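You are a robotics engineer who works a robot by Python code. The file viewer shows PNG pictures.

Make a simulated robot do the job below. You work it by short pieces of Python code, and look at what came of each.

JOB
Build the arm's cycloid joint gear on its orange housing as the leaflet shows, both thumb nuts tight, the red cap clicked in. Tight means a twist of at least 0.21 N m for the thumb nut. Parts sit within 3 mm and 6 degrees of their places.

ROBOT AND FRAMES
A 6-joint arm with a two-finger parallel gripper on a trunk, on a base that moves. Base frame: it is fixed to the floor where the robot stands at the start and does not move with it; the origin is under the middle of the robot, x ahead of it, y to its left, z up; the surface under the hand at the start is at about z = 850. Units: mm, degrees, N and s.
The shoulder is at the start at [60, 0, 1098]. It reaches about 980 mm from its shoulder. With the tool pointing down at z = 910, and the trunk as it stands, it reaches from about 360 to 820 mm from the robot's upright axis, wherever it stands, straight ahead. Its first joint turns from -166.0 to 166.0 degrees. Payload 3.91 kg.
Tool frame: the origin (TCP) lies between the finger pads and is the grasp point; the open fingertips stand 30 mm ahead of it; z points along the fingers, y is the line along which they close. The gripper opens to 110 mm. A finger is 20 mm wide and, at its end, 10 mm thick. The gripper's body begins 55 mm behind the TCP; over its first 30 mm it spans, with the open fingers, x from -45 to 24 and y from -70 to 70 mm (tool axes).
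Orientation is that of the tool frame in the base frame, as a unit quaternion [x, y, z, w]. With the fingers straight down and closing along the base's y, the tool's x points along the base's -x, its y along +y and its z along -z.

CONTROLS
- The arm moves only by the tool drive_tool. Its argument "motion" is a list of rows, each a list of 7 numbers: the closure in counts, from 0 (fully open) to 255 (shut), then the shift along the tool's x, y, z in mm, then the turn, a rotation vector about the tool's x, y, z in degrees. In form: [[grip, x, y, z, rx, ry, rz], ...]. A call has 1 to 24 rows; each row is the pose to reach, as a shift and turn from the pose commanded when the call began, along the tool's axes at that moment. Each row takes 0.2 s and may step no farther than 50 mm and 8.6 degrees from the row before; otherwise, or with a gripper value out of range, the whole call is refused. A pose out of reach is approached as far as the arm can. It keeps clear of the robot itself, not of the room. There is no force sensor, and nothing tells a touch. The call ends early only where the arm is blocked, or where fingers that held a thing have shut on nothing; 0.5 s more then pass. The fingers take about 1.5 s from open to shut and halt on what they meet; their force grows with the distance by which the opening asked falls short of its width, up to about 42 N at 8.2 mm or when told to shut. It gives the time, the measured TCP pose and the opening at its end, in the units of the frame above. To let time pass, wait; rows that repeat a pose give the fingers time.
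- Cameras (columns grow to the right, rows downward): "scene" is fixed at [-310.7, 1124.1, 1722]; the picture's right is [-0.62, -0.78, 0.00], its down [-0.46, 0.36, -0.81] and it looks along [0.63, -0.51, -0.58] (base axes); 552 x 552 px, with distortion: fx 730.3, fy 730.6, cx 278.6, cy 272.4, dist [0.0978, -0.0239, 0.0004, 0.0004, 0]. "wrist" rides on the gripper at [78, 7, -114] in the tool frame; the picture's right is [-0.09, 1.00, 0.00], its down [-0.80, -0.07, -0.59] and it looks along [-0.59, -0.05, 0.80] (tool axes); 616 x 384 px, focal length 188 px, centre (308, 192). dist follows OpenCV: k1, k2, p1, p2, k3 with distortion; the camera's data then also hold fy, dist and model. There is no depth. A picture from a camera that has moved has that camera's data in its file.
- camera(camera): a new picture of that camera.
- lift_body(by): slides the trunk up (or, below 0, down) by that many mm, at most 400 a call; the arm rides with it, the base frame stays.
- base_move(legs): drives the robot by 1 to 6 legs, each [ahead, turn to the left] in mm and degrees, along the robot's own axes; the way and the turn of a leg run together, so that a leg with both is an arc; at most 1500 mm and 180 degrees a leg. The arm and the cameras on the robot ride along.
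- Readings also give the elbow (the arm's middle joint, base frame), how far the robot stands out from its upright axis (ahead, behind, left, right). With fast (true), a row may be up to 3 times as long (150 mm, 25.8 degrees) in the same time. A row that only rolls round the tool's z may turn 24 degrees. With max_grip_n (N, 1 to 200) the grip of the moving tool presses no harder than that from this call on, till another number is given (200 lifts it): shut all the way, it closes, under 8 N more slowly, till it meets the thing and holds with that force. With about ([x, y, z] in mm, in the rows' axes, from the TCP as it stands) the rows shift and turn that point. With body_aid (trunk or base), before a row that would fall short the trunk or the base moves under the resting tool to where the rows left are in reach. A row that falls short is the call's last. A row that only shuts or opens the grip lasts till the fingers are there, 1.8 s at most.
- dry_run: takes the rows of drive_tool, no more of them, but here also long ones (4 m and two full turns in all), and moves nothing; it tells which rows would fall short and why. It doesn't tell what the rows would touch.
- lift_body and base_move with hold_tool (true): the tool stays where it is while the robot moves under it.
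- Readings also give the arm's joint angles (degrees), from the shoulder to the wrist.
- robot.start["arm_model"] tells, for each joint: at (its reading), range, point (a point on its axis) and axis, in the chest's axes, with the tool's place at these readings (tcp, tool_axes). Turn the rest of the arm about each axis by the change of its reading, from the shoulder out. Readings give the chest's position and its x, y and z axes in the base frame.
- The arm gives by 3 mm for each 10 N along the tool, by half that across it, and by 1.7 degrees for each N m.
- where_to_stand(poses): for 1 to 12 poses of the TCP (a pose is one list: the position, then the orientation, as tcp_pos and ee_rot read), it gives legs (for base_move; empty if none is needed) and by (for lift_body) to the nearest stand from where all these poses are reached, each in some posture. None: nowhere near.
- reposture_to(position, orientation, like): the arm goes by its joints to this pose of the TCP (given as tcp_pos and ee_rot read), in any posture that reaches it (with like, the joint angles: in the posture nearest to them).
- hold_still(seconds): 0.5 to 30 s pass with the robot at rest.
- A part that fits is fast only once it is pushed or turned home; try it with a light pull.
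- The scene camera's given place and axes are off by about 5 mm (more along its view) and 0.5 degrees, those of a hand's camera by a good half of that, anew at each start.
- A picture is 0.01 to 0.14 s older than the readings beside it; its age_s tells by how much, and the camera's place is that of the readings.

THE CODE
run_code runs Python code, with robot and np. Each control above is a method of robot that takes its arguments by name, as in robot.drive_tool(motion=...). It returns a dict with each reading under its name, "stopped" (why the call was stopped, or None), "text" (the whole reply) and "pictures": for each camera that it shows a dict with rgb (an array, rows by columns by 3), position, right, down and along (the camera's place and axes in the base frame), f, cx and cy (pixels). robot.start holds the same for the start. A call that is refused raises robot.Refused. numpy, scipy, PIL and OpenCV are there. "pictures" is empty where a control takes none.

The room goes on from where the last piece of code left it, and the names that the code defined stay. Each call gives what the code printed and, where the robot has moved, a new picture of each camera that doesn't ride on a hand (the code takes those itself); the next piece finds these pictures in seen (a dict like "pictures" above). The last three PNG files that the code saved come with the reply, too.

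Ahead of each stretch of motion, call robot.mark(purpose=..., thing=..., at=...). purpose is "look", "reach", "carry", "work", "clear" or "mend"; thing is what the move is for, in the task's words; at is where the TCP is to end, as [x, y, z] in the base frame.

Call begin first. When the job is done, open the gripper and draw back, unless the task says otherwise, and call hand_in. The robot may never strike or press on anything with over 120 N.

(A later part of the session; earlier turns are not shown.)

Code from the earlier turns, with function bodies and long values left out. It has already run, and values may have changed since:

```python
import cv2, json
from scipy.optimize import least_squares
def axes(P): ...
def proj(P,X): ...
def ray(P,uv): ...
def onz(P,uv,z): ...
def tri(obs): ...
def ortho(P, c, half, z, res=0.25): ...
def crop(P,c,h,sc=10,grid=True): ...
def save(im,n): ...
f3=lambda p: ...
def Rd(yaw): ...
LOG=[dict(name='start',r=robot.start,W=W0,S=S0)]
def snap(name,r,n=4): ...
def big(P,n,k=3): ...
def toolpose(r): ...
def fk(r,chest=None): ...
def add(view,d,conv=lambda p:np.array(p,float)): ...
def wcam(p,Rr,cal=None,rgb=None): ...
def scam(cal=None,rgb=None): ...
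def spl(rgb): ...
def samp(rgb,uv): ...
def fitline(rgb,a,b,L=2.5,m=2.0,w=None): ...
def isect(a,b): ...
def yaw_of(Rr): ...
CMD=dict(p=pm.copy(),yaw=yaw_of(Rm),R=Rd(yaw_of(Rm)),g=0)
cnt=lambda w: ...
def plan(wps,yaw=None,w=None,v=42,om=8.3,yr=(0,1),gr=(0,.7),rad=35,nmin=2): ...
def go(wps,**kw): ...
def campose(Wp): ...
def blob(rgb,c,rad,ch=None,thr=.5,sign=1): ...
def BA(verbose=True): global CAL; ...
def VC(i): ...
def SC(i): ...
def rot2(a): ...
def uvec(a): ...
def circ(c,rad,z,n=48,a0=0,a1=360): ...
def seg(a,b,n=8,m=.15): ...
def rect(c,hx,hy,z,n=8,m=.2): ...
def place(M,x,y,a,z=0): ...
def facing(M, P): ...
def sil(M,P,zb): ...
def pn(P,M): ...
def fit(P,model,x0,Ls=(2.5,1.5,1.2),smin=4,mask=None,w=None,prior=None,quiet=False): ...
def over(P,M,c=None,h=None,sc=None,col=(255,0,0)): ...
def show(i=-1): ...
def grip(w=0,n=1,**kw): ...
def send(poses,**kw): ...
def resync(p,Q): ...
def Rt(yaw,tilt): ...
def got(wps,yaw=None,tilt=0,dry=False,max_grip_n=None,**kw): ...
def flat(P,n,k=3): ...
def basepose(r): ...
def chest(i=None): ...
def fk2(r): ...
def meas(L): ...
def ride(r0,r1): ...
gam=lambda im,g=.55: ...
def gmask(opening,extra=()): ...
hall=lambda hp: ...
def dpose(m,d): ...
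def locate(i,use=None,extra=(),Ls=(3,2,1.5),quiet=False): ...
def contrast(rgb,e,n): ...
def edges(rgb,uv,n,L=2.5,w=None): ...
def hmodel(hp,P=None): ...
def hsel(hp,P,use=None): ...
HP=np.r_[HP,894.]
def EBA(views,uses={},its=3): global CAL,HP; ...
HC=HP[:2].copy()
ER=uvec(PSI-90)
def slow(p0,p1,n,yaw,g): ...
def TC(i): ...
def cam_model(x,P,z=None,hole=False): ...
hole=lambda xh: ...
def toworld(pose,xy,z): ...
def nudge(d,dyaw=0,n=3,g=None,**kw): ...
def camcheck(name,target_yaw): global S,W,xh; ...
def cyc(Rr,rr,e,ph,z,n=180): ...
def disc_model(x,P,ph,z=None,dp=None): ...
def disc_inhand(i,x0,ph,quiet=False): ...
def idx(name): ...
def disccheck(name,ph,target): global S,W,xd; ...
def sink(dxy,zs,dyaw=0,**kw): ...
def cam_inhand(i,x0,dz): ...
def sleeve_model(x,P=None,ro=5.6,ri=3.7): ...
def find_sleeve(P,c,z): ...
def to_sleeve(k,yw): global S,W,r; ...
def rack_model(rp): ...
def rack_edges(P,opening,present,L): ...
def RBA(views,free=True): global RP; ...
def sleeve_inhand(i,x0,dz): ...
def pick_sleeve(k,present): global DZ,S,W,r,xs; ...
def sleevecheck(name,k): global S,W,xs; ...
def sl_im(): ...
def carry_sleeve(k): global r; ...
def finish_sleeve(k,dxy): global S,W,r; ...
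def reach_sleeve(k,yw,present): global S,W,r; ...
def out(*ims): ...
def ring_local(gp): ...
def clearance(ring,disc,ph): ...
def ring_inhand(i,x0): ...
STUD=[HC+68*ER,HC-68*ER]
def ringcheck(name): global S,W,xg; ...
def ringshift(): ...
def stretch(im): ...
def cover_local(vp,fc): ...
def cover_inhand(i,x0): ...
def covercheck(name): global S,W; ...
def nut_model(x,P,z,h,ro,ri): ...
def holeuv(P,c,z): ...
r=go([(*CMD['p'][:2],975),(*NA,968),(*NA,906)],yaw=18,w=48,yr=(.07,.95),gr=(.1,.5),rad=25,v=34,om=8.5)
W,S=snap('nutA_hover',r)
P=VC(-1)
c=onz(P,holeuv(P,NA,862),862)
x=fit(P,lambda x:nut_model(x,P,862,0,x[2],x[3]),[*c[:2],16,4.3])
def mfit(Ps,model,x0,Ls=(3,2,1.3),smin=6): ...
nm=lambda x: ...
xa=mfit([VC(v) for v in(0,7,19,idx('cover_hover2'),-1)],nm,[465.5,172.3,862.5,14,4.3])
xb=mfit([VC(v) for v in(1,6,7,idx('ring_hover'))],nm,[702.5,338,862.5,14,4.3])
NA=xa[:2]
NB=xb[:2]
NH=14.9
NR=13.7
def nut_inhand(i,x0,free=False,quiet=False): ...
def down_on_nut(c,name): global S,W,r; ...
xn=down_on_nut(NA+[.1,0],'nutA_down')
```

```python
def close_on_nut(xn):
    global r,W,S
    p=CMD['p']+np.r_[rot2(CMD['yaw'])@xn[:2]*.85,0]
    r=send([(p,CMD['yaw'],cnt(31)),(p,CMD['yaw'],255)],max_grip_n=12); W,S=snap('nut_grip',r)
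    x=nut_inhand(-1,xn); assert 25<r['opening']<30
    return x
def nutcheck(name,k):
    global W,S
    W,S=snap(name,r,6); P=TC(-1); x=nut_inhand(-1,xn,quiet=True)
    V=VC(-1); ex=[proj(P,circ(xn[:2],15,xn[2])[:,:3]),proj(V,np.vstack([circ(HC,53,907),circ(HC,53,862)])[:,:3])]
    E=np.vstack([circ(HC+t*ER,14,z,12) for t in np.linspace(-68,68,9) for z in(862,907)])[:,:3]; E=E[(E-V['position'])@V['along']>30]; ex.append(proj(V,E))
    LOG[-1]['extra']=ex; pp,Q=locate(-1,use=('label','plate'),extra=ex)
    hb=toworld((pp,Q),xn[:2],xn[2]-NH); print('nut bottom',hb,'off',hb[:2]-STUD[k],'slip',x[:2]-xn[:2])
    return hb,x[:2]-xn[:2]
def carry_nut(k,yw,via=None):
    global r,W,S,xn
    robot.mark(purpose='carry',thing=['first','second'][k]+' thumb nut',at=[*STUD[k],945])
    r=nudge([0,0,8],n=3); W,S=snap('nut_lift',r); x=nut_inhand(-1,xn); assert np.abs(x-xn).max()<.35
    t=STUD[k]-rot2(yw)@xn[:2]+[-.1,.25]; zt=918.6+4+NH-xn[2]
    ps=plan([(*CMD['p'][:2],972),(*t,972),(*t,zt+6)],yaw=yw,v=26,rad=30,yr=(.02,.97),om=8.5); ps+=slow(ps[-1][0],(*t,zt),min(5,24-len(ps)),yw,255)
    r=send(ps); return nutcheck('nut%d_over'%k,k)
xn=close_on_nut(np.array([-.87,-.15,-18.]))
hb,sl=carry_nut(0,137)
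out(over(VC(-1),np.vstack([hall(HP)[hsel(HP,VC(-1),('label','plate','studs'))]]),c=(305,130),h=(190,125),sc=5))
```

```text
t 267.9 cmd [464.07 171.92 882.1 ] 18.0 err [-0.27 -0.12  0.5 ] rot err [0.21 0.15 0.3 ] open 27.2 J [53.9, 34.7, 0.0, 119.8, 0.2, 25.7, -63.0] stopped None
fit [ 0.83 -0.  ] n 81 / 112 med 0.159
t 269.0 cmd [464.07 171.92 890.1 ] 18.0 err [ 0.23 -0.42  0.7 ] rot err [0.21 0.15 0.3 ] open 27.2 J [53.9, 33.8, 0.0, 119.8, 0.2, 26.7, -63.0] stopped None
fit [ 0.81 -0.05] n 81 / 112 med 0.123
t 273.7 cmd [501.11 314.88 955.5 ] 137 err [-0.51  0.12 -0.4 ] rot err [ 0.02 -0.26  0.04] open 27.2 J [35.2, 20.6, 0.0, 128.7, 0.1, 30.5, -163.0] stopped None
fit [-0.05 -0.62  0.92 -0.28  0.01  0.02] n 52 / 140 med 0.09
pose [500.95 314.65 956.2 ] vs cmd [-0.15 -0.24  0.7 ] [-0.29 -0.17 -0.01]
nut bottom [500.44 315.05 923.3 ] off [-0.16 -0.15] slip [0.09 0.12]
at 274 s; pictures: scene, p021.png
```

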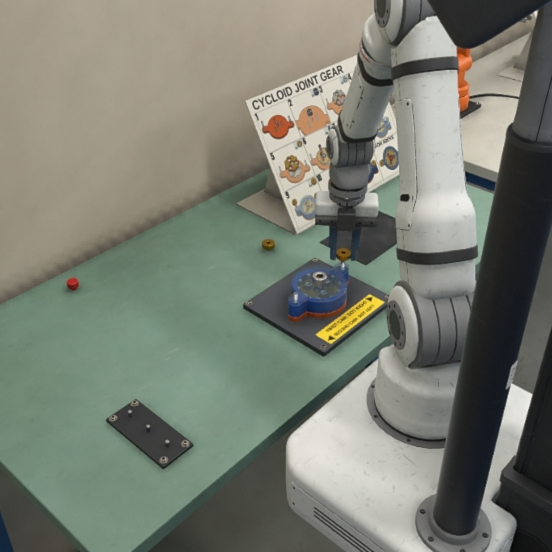

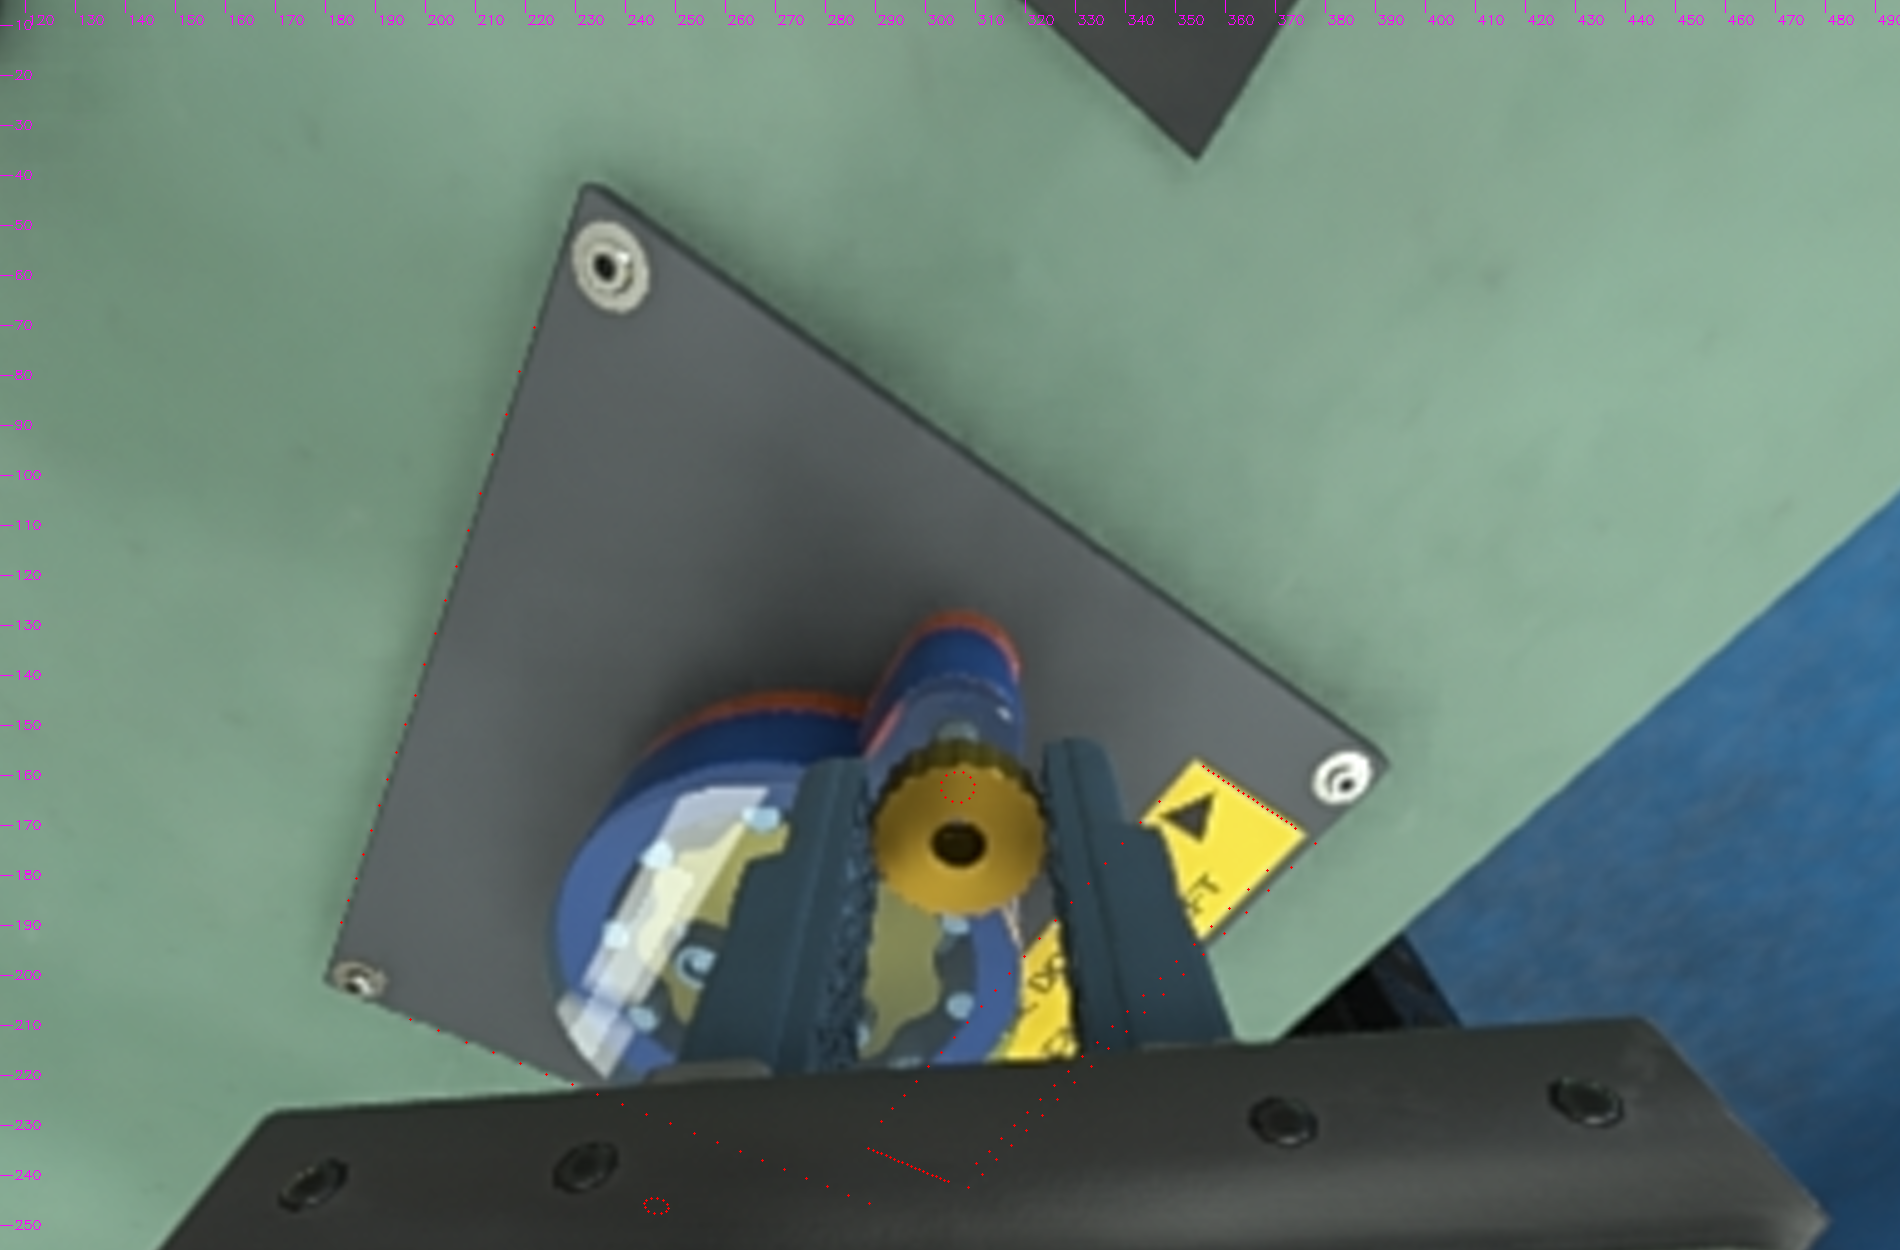

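```python
import inspect
W,S=snap('nut0_over2',r,6)
out(cv2.resize(W['rgb'],None,fx=2.5,fy=2.5,interpolation=cv2.INTER_CUBIC))
uv=proj(SC(-1),np.array([[*STUD[0],920]]))[0]
out(S['rgb'],crop(S,uv,30,14)[0])
print(r['text'])
```

```text
time: 273.7
tcp_pos: [500.6, 315.0, 955.1]
ee_rot: [0.93, -0.366, 0.002, -0.001]
opening: 27.2
joint angles: [35.2, 20.6, 0.0, 128.7, 0.1, 30.5, -163.0]
elbow: [299.4, 410.9, 1460.7]
joints allow a turn about the tool's z of: [330.0, -10.0]
trunk travel left (down, up): [-523.0, 87.0]
robot x, y, heading: [84.1, 481.7, 9.3]
stands out: [450.0, 260.0, 264.0, 321.0]
chest position: [84.3, 478.9, 1097.8]
chest axes: [[0.9871, 0.1601, -0.0001], [-0.1601, 0.9871, 0.0], [0.0002, 0.0, 1.0]]
at 274 s; pictures: p022.png, p023.png
```

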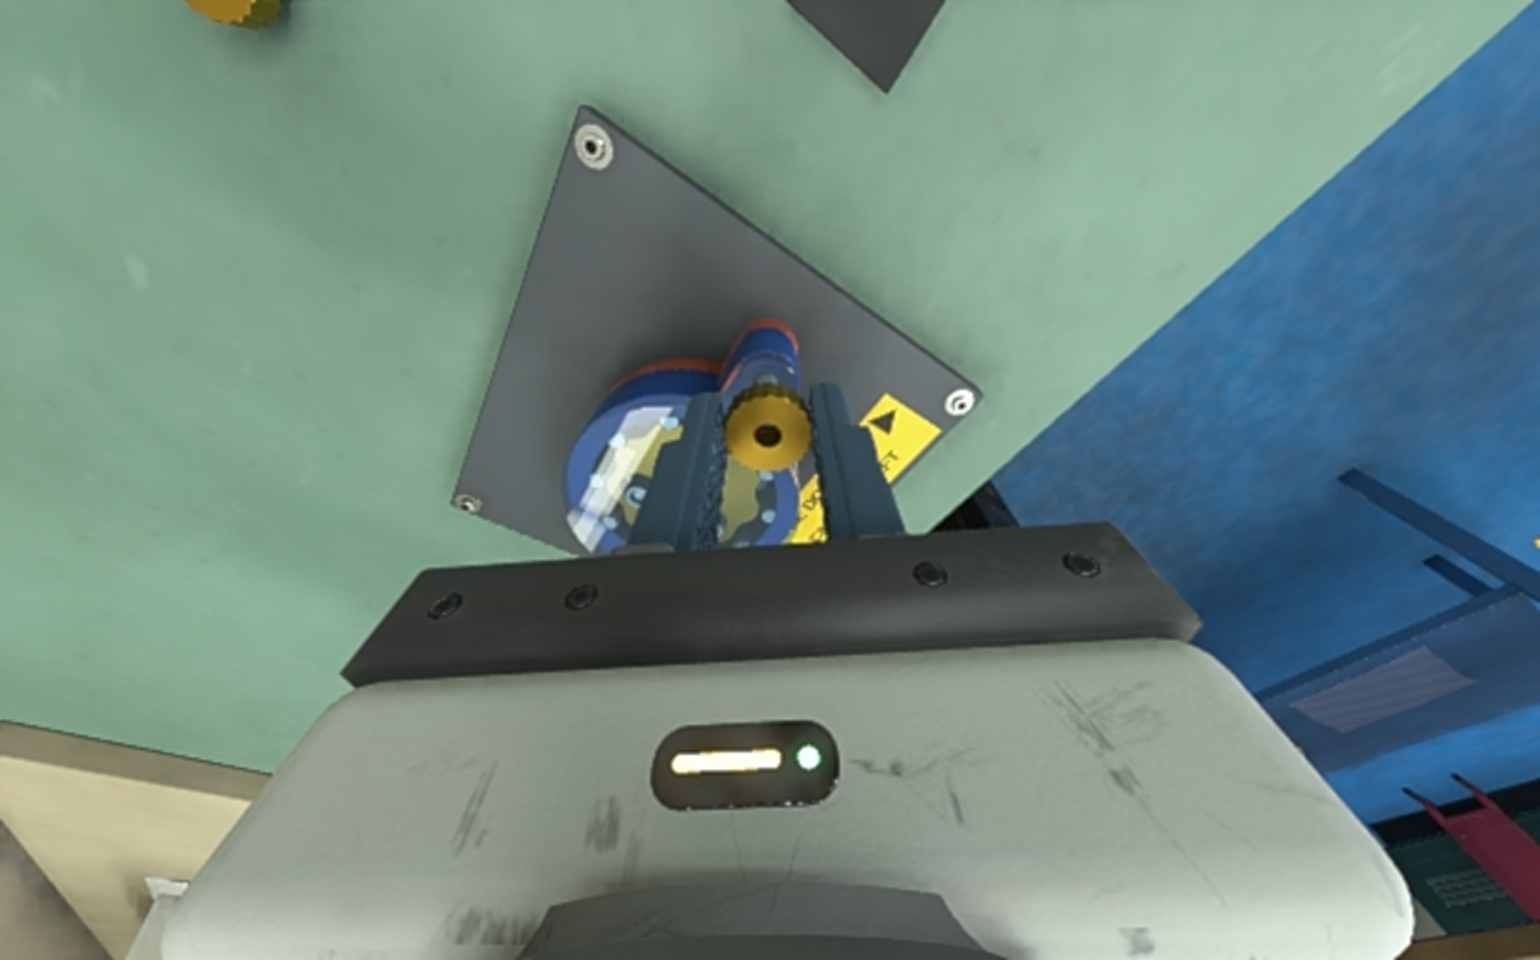

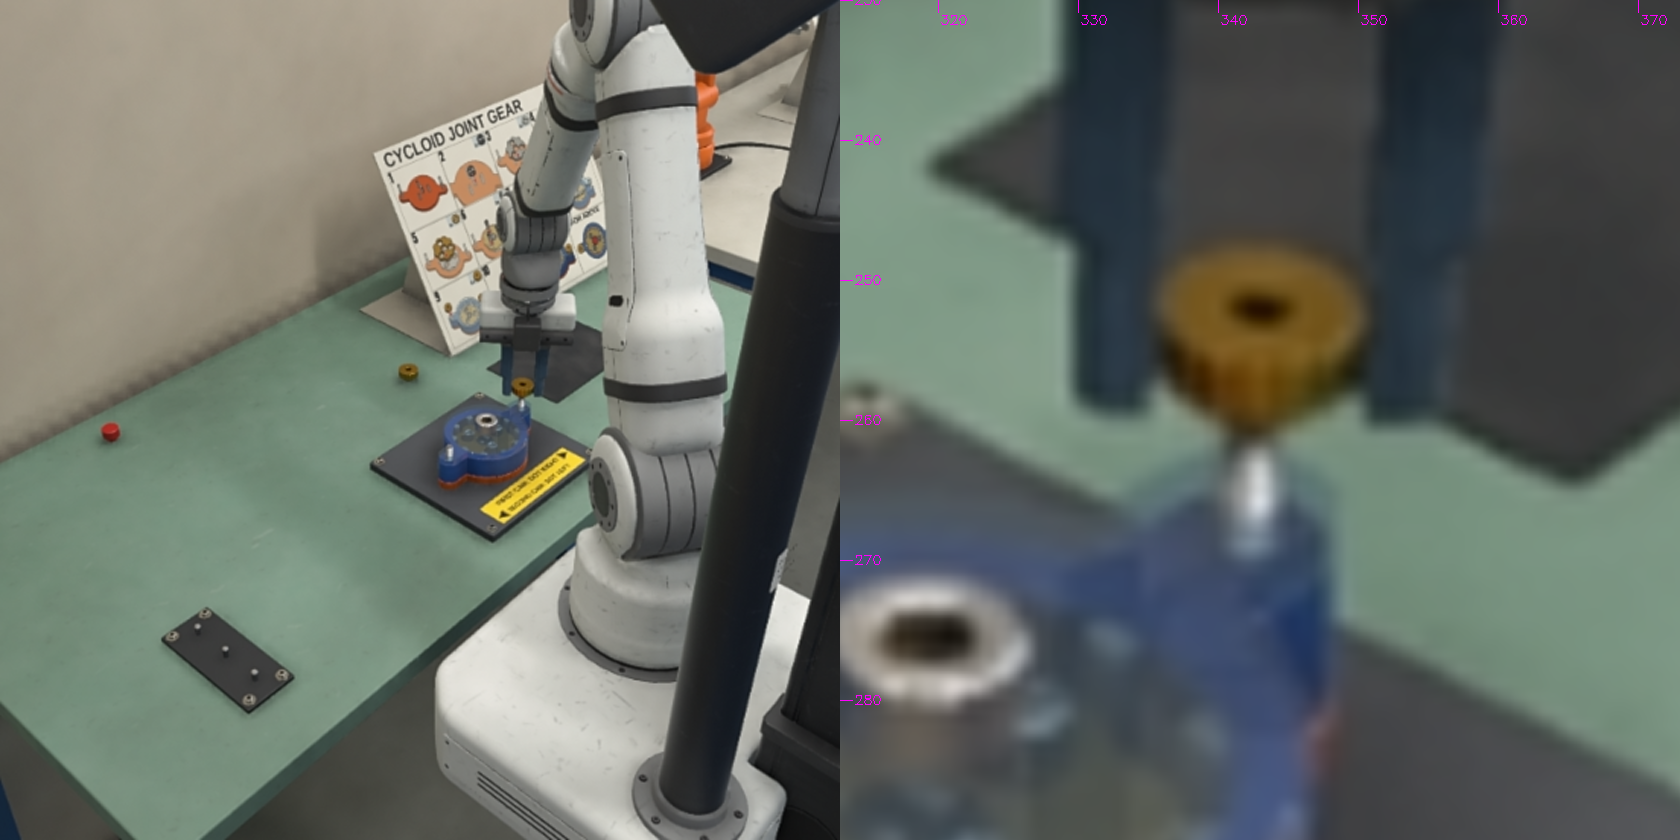

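```python
robot.mark(purpose='carry',thing='first thumb nut',at=[*STUD[0],944])
r=sink([0.05,0.05],[1.5,3.2,4.8,6.3,7.6,8.6,9.2])
hb,sl=nutcheck('nut0_on1',0); show()
uv=proj(SC(-1),np.array([[*STUD[0],920]]))[0]
out(crop(W,(307,165),45,9)[0],crop(S,uv,30,14)[0])
```

```text
t 275.3 cmd [501.16 314.93 946.3 ] 137 err [0.54 0.87 1.4 ] rot err [ 0.17 -0.19  0.04] open 27.2 J [35.1, 21.7, 0.0, 128.9, 0.1, 29.2, -163.0] stopped None
fit [-0.24 -0.71  0.81 -0.27  0.01  0.04] n 52 / 140 med 0.071
pose [500.87 315.02 947.82] vs cmd [-0.29  0.09  1.52] [-0.23 -0.17  0.02]
nut bottom [500.35 315.46 914.92] off [-0.24  0.26] slip [0.04 0.1 ]
tcp [0.54 0.87 1.4 ] cam [-1.26  1.8   0.18] fk [ 0.6  -0.29  0.53]
at 275 s; pictures: scene, p024.png
```

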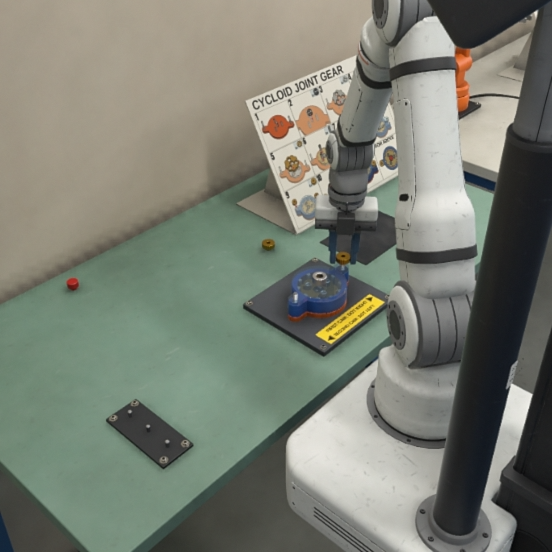

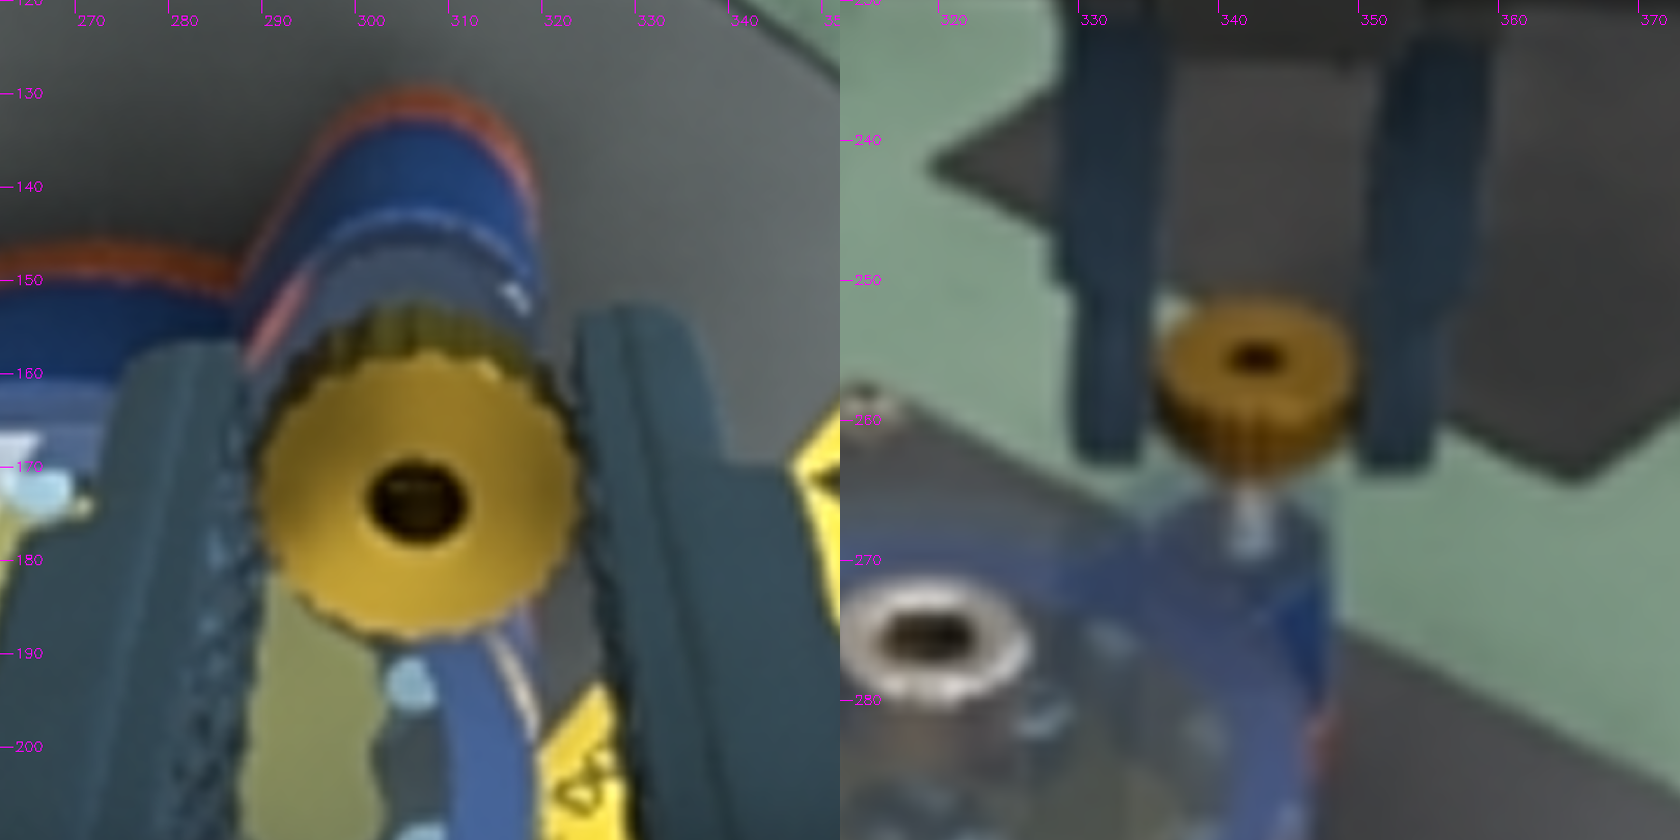

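```python
r=sink([0.,0.],[1.2,2.4,3.4,4.0])
hb,sl=nutcheck('nut0_on2',0); show()
uv=proj(SC(-1),np.array([[*STUD[0],920]]))[0]
out(crop(W,(307,165),45,9)[0],crop(S,uv,30,14)[0])
```

```text
t 276.3 cmd [501.16 314.93 942.3 ] 137 err [0.44 0.67 1.9 ] rot err [ 0.02 -0.26  0.04] open 27.2 J [35.2, 22.1, 0.0, 129.0, 0.1, 28.7, -163.1] stopped None
fit [-0.62 -0.45  0.99 -0.22  0.02  0.01] n 51 / 140 med 0.071
pose [500.96 314.86 944.99] vs cmd [-0.2  -0.07  2.69] [-0.24 -0.23  0.01]
nut bottom [500.48 315.29 912.09] off [-0.11  0.09] slip [-0.14 -0.07]
tcp [0.44 0.67 1.9 ] cam [0.97 1.12 1.53] fk [-0.03 -0.61  1.65]
at 276 s; pictures: scene, p025.png
```

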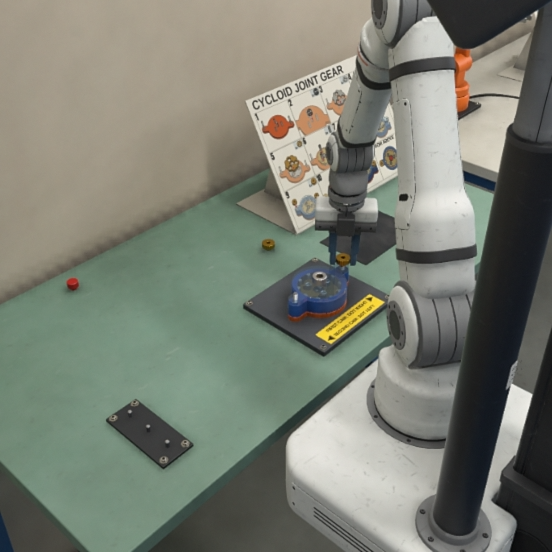

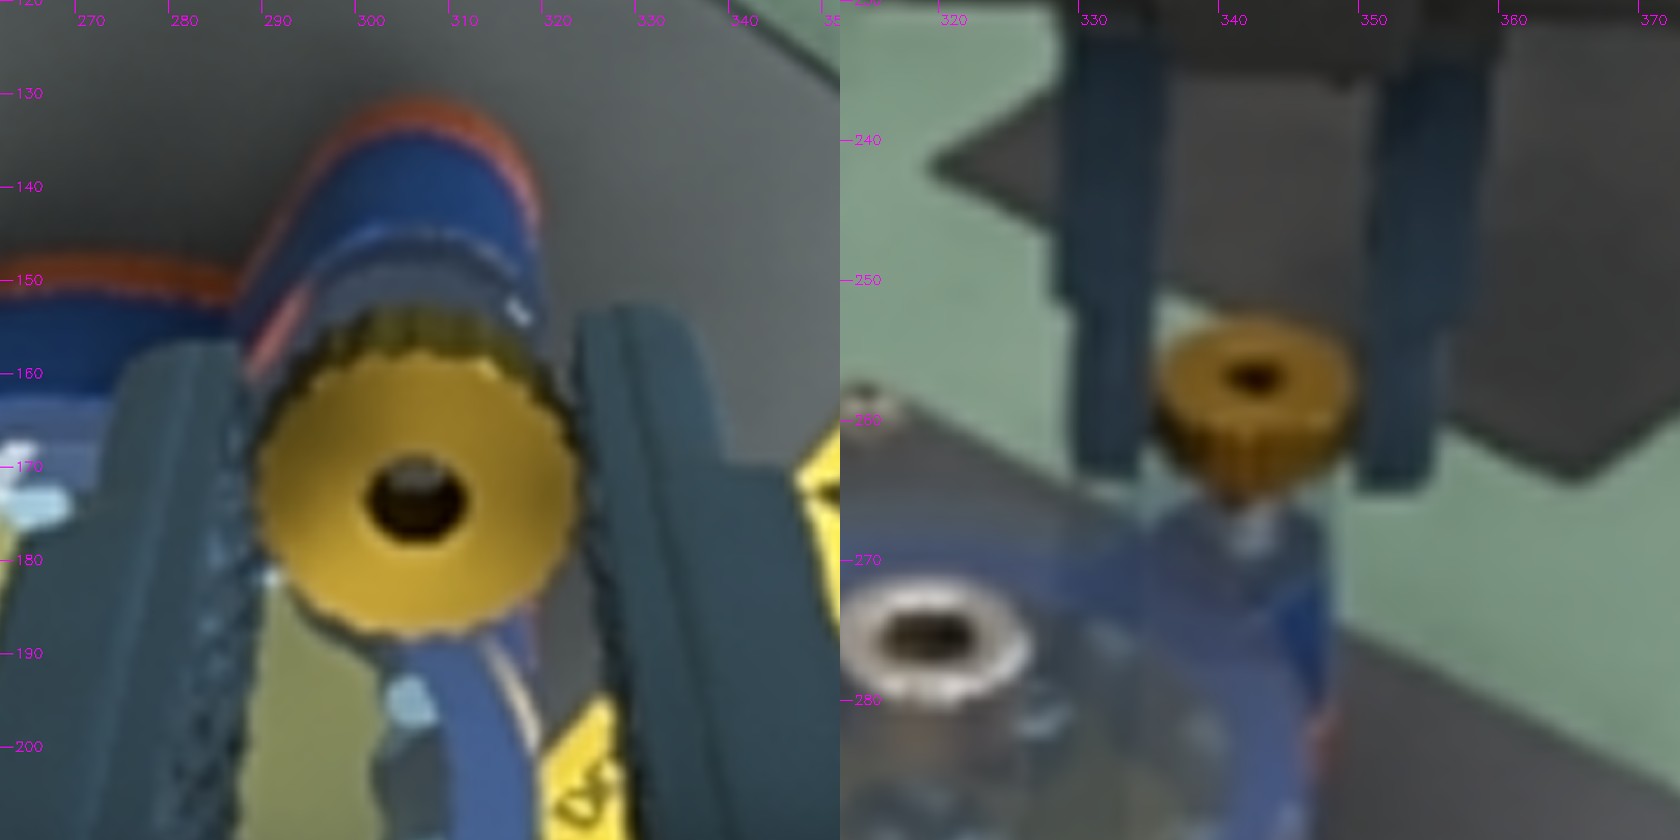

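```python
def screw(k,dyaw,dz,step=18,off=None,g=None,**kw):
    # turn about the nut's centre; dyaw<0 clockwise
    off=xn[:2] if off is None else np.array(off,float)
    c=CMD['p'][:2]+rot2(CMD['yaw'])@off
    n=2
    while True:
        sp=np.minimum(1,np.minimum((np.arange(n)+1)/2.2,(n-np.arange(n))/2.5))
        if sp.sum()*step>=abs(dyaw): break
        n+=1
    u=np.cumsum(sp)/sp.sum(); rows=[]; g=CMD['g'] if g is None else g
    for t in u:
        y=CMD['yaw']+dyaw*t; p=np.r_[c-rot2(y)@off,CMD['p'][2]+dz*t]
        rows.append([int(g)]+list(map(float,CMD['R'].inv().apply(p-CMD['p'])))+[0.,0.,float(-dyaw*t)])
    r=robot.drive_tool(motion=rows,**kw)
    CMD.update(p=p,yaw=y,R=Rd(y),g=g)
    pm,Rm=toolpose(r)
    print('t',r['time'],'cmd',CMD['p'],round(CMD['yaw'],2),'err',pm-CMD['p'],'rot err',np.degrees((Rm*CMD['R'].inv()).as_rotvec()),'open',r['opening'],'J',r['joint angles'],'stopped',r['stopped'])
    if r['stopped']: print(r['text']); resync(pm,Rm)
    return r
robot.mark(purpose='work',thing='first thumb nut',at=[*STUD[0],940])
try:
    r=screw(0,-137,-1.4,step=16)
except robot.Refused as e:
    print('refused',e); r=screw(0,-137,-1.4,step=8.5)
hb,sl=nutcheck('nut0_t1',0); show()
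uv=proj(SC(-1),np.array([[*STUD[0],920]]))[0]
out(crop(W,(307,165),45,9)[0],crop(S,uv,30,14)[0])
```

```text
t 278.7 cmd [499.71 315.51 940.9 ] 0.0 err [ 1.29 -0.11  2.1 ] rot err [-0.23  0.11 -0.23] open 26.7 J [34.9, 22.2, 0.0, 129.0, -0.5, 28.6, -25.1] stopped None
fit [-0.67 -0.64  0.77  0.04 -0.02  0.22] n 98 / 160 med 0.109
pose [500.81 315.37 943.31] vs cmd [ 1.1  -0.14  2.41] [-0.18 -0.    0.01]
nut bottom [501.65 315.26 910.41] off [1.05 0.05] slip [-0.68 -0.17]
tcp [ 1.29 -0.11  2.1 ] cam [1.81 2.35 0.79] fk [ 2.19 -0.67  2.01]
at 279 s; pictures: scene, p026.png
```

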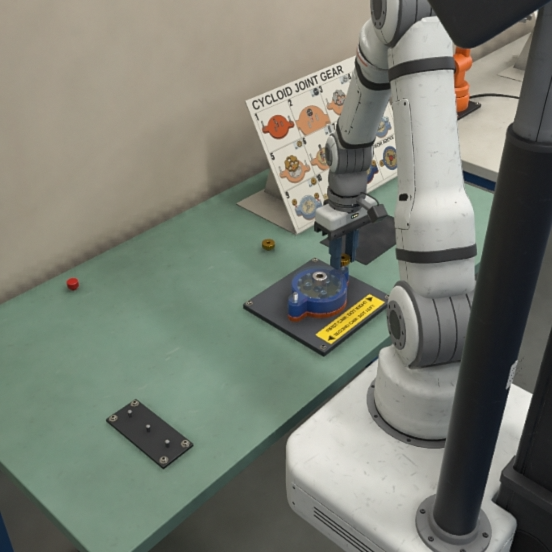

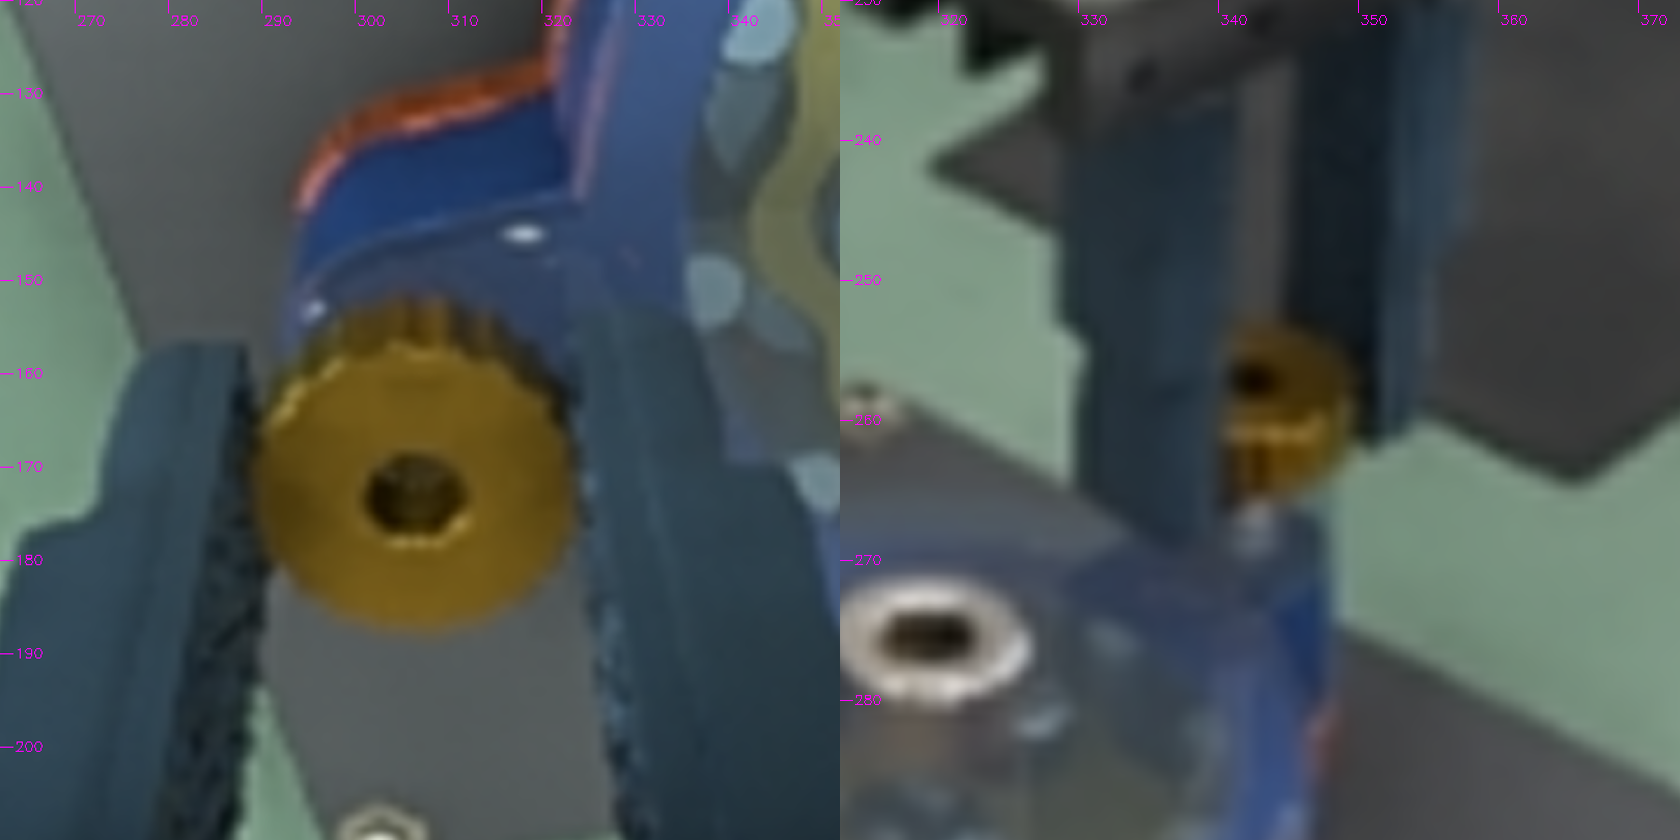

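```python
def nutz(i,k,z0=926):
    V=VC(i); m=gmask(LOG[i]['r']['opening']+1)
    yw=yaw_of(LOG[i]['cmd'][1]); lat=uvec(yw+90)[:2]
    x=fit(V,lambda x:nm([*(STUD[k]+lat*x[1]),x[0],NR,4.3]),[z0,0],mask=m,quiet=True,smin=6)
    return x
for n_ in ('nut0_on1','nut0_on2','nut0_t1'):
    i=idx(n_); print(n_,nutz(i,0,LOG[i]['pose'][0][2]-18), LOG[i]['pose'][0], nut_inhand(i,xn,True,True))
ims=[crop(LOG[idx(n_)]['S'],(343,260),12,26)[0] for n_ in ('nut0_on1','nut0_on2','nut0_t1')]
out(*ims)
```

```text
nut0_on1 [930.57   0.09] [500.87 315.02 947.82] [  0.84   0.1  -17.95]
nut0_on2 [927.15  -0.04] [500.96 314.86 944.99] [  0.21  -0.01 -17.18]
nut0_t1 [925.91  -0.03] [500.81 315.37 943.31] [ -0.13  -0.14 -17.55]
at 279 s; pictures: p027.png
```

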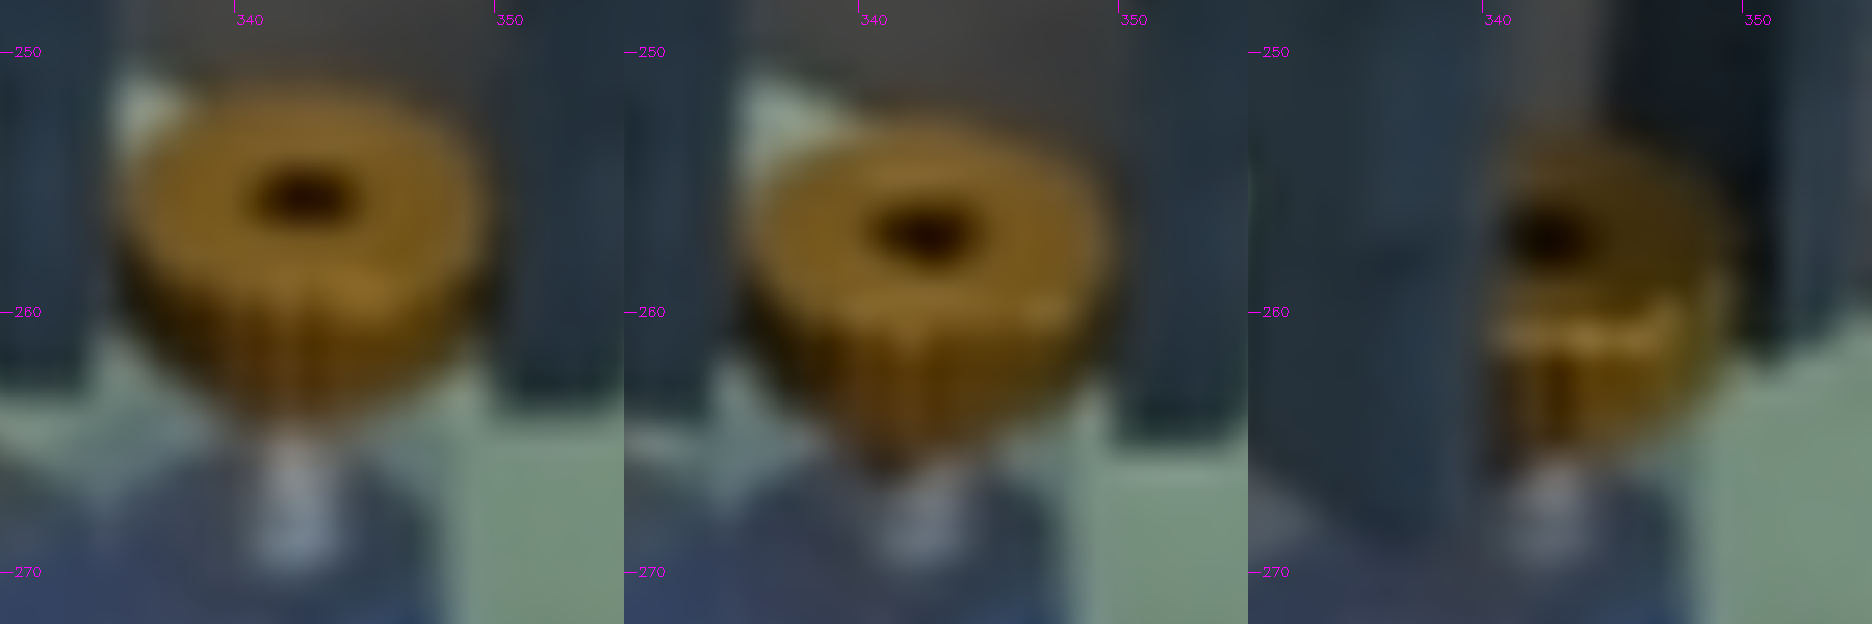

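```python
def screw(k,dyaw,dz,step=18,g=None,c=None,gs=None,**kw):
    # turn about the stud's axis; dyaw<0 clockwise
    c=STUD[k]+[0,.1] if c is None else np.array(c,float)
    n=2
    while True:
        sp=np.minimum(1,np.minimum((np.arange(n)+1)/2.2,(n-np.arange(n))/2.5))
        if sp.sum()*step>=abs(dyaw): break
        n+=1
    u=np.cumsum(sp)/sp.sum(); rows=[]; g=CMD['g'] if g is None else g
    for j,t in enumerate(u):
        y=CMD['yaw']+dyaw*t; a=min(1,(j+1)/2); p=np.r_[CMD['p'][:2]*(1-a)+c*a,CMD['p'][2]+dz*t]
        gg=g if gs is None else gs(t)
        rows.append([int(gg)]+list(map(float,CMD['R'].inv().apply(p-CMD['p'])))+[0.,0.,float(-dyaw*t)])
    r=robot.drive_tool(motion=rows,**kw)
    CMD.update(p=p,yaw=y,R=Rd(y),g=int(gg))
    pm,Rm=toolpose(r)
    print('t',r['time'],'cmd',CMD['p'],round(CMD['yaw'],2),'err',pm-CMD['p'],'rot err',np.degrees((Rm*CMD['R'].inv()).as_rotvec()),'open',r['opening'],'J',r['joint angles'],'stopped',r['stopped'])
    if r['stopped']: print(r['text']); resync(pm,Rm)
    return r
def look(name,k):
    hb,sl=nutcheck(name,k); print('nut top, lat',nutz(-1,k,LOG[-1]['pose'][0][2]+xn[2]),'in hand',nut_inhand(-1,xn,True,True))
    uv=proj(SC(-1),np.array([[*STUD[k],918]]))[0]
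    out(crop(W,(307,165),45,9)[0],crop(S,uv,24,17)[0])
xn=np.array([0.,0,-17.5])
r=screw(0,-186,-1.45,step=18)
look('nut0_t2',0)
```

```text
t 281.5 cmd [500.6  315.31 939.45] -186.0 err [-0.3   0.59  2.85] rot err [ 0.22 -0.13 -0.07] open 26.7 J [35.2, 22.5, 0.0, 129.0, 0.3, 28.5, 159.8] stopped None
fit [-0.11 -0.48  0.52 -0.24 -0.01  0.11] n 51 / 160 med 0.054
pose [500.37 315.81 941.89] vs cmd [-0.23  0.5   2.44] [-0.06 -0.16  0.02]
nut bottom [500.46 315.78 909.49] off [-0.14  0.57] slip [ 0.38 -0.05]
nut top, lat [925.45  -0.56] in hand [ -0.74   0.04 -15.65]
at 282 s; pictures: scene, p028.png
```

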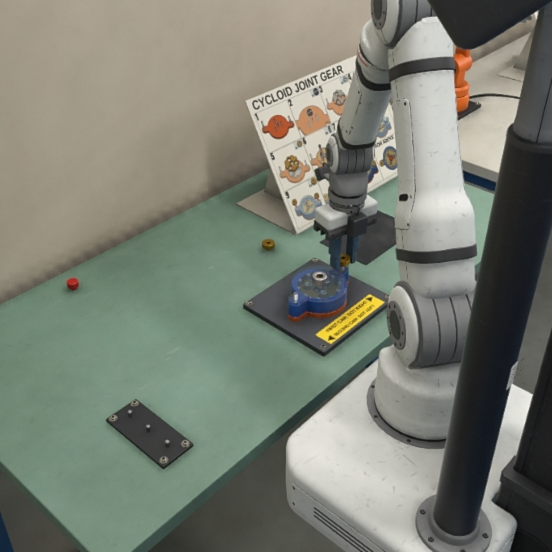

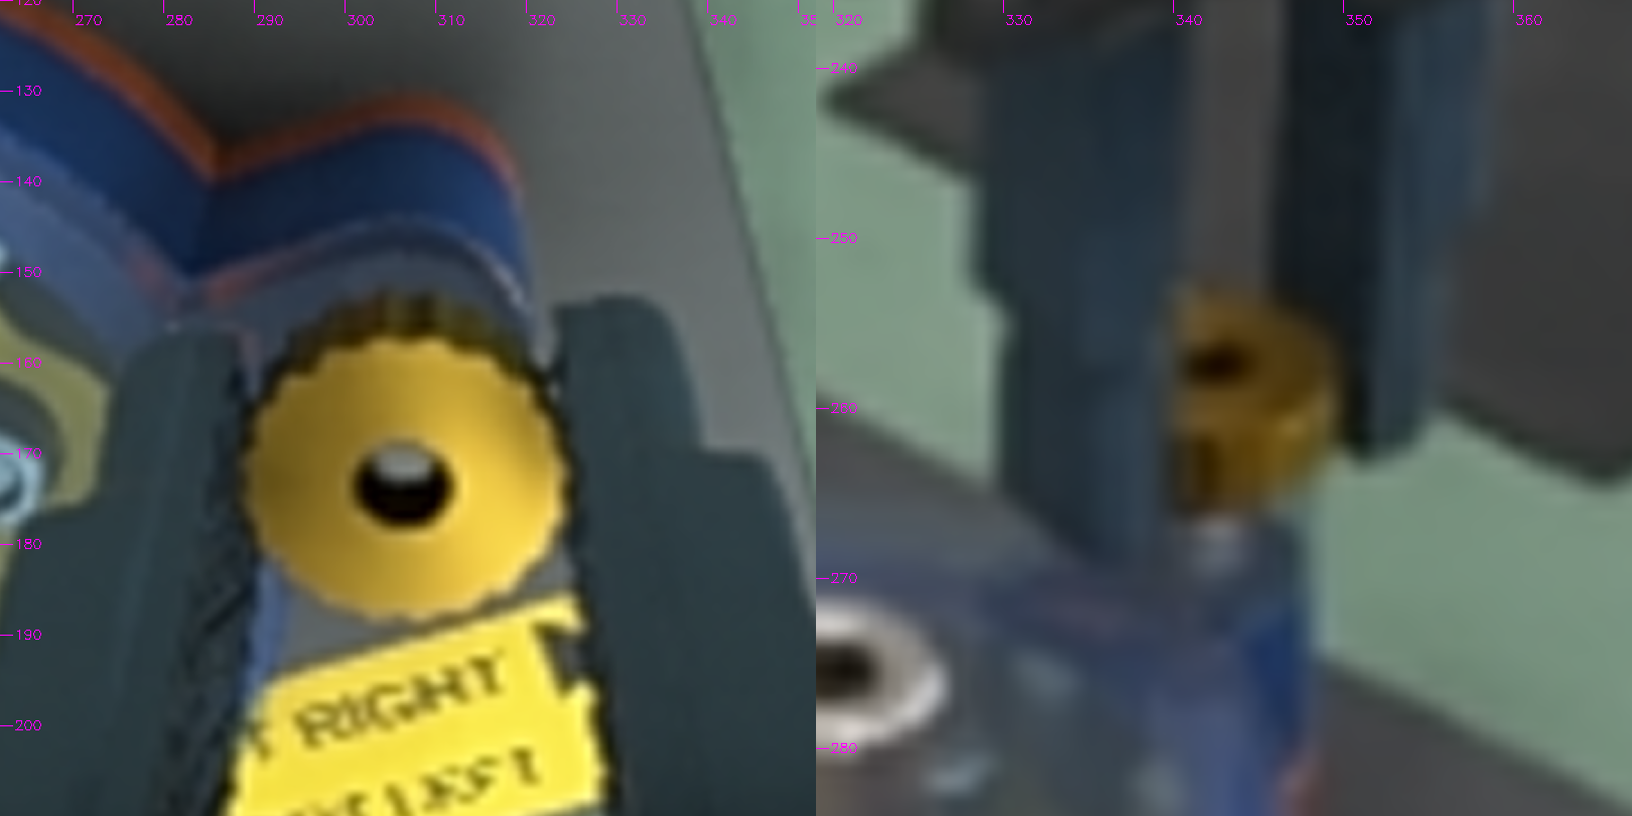

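```python
def knurl(i,x=None,plot=False):
    P=TC(i); x=nut_inhand(i,xn,False,True) if x is None else x
    th=np.radians(np.arange(0,360,.5)); rr=np.arange(10,18,.05)
    T,RR=np.meshgrid(th,rr); X=np.stack([x[0]+RR*np.cos(T),x[1]+RR*np.sin(T),0*T+x[2]],-1).reshape(-1,3)
    uv=proj(P,X).reshape(*T.shape,2)
    im=cv2.remap(P['rgb'],uv[...,0].astype(np.float32),uv[...,1].astype(np.float32),cv2.INTER_CUBIC)
    return im
ims=[knurl(idx(n_)) for n_ in ('nut0_over2','nut0_on1','nut0_on2','nut0_t1','nut0_t2')]
im=np.vstack(ims); im=cv2.resize(im,None,fx=2.5,fy=1.3,interpolation=cv2.INTER_CUBIC)
out(gam(im))
for n_,k_ in zip(('over2','on1','on2','t1','t2'),ims):
    a=k_.astype(float); res=[]
    for (lo,hi,r0,r1) in ((135,225,13.2,14.4),(-40,40,13.2,14.4)):
        cols=np.arange(lo*2,hi*2)%720; s=a[int((r0-10)*20):int((r1-10)*20)][:,cols].mean(0); s=s[:,0]-(s[:,2] if lo<0 else 0)
        t=np.arange(lo*2,hi*2)/2; s=s-np.polyval(np.polyfit(t,s,4),t); w=np.hanning(len(t))
        Ns=np.arange(16,40); F=np.array([(s*w*np.exp(-1j*N*np.radians(t-(lo+hi)/2))).sum() for N in Ns]); j=np.abs(F).argmax()
        res.append((Ns[j],round(abs(F[j])),round(-np.degrees(np.angle(F[8]))/24,1)))
    print(n_,res)
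i=idx('nut0_over2')
out(crop(LOG[i]['S'],(342,264),16,22)[0],crop(LOG[idx('nut0_on2')]['S'],(342,264),16,22)[0],crop(LOG[-1]['S'],(342,264),16,22)[0],crop(LOG[-1]['S'],(296,299),16,22)[0])
```

```text
over2 [(np.int64(19), 680, np.float64(6.5)), (np.int64(21), 295, np.float64(-6.3))]
on1 [(np.int64(19), 708, np.float64(5.7)), (np.int64(16), 249, np.float64(6.7))]
on2 [(np.int64(19), 673, np.float64(-6.5)), (np.int64(16), 235, np.float64(-6.2))]
t1 [(np.int64(20), 404, np.float64(1.2)), (np.int64(19), 125, np.float64(1.4))]
t2 [(np.int64(20), 932, np.float64(1.2)), (np.int64(21), 233, np.float64(1.3))]
at 282 s; pictures: p029.png, p030.png
```

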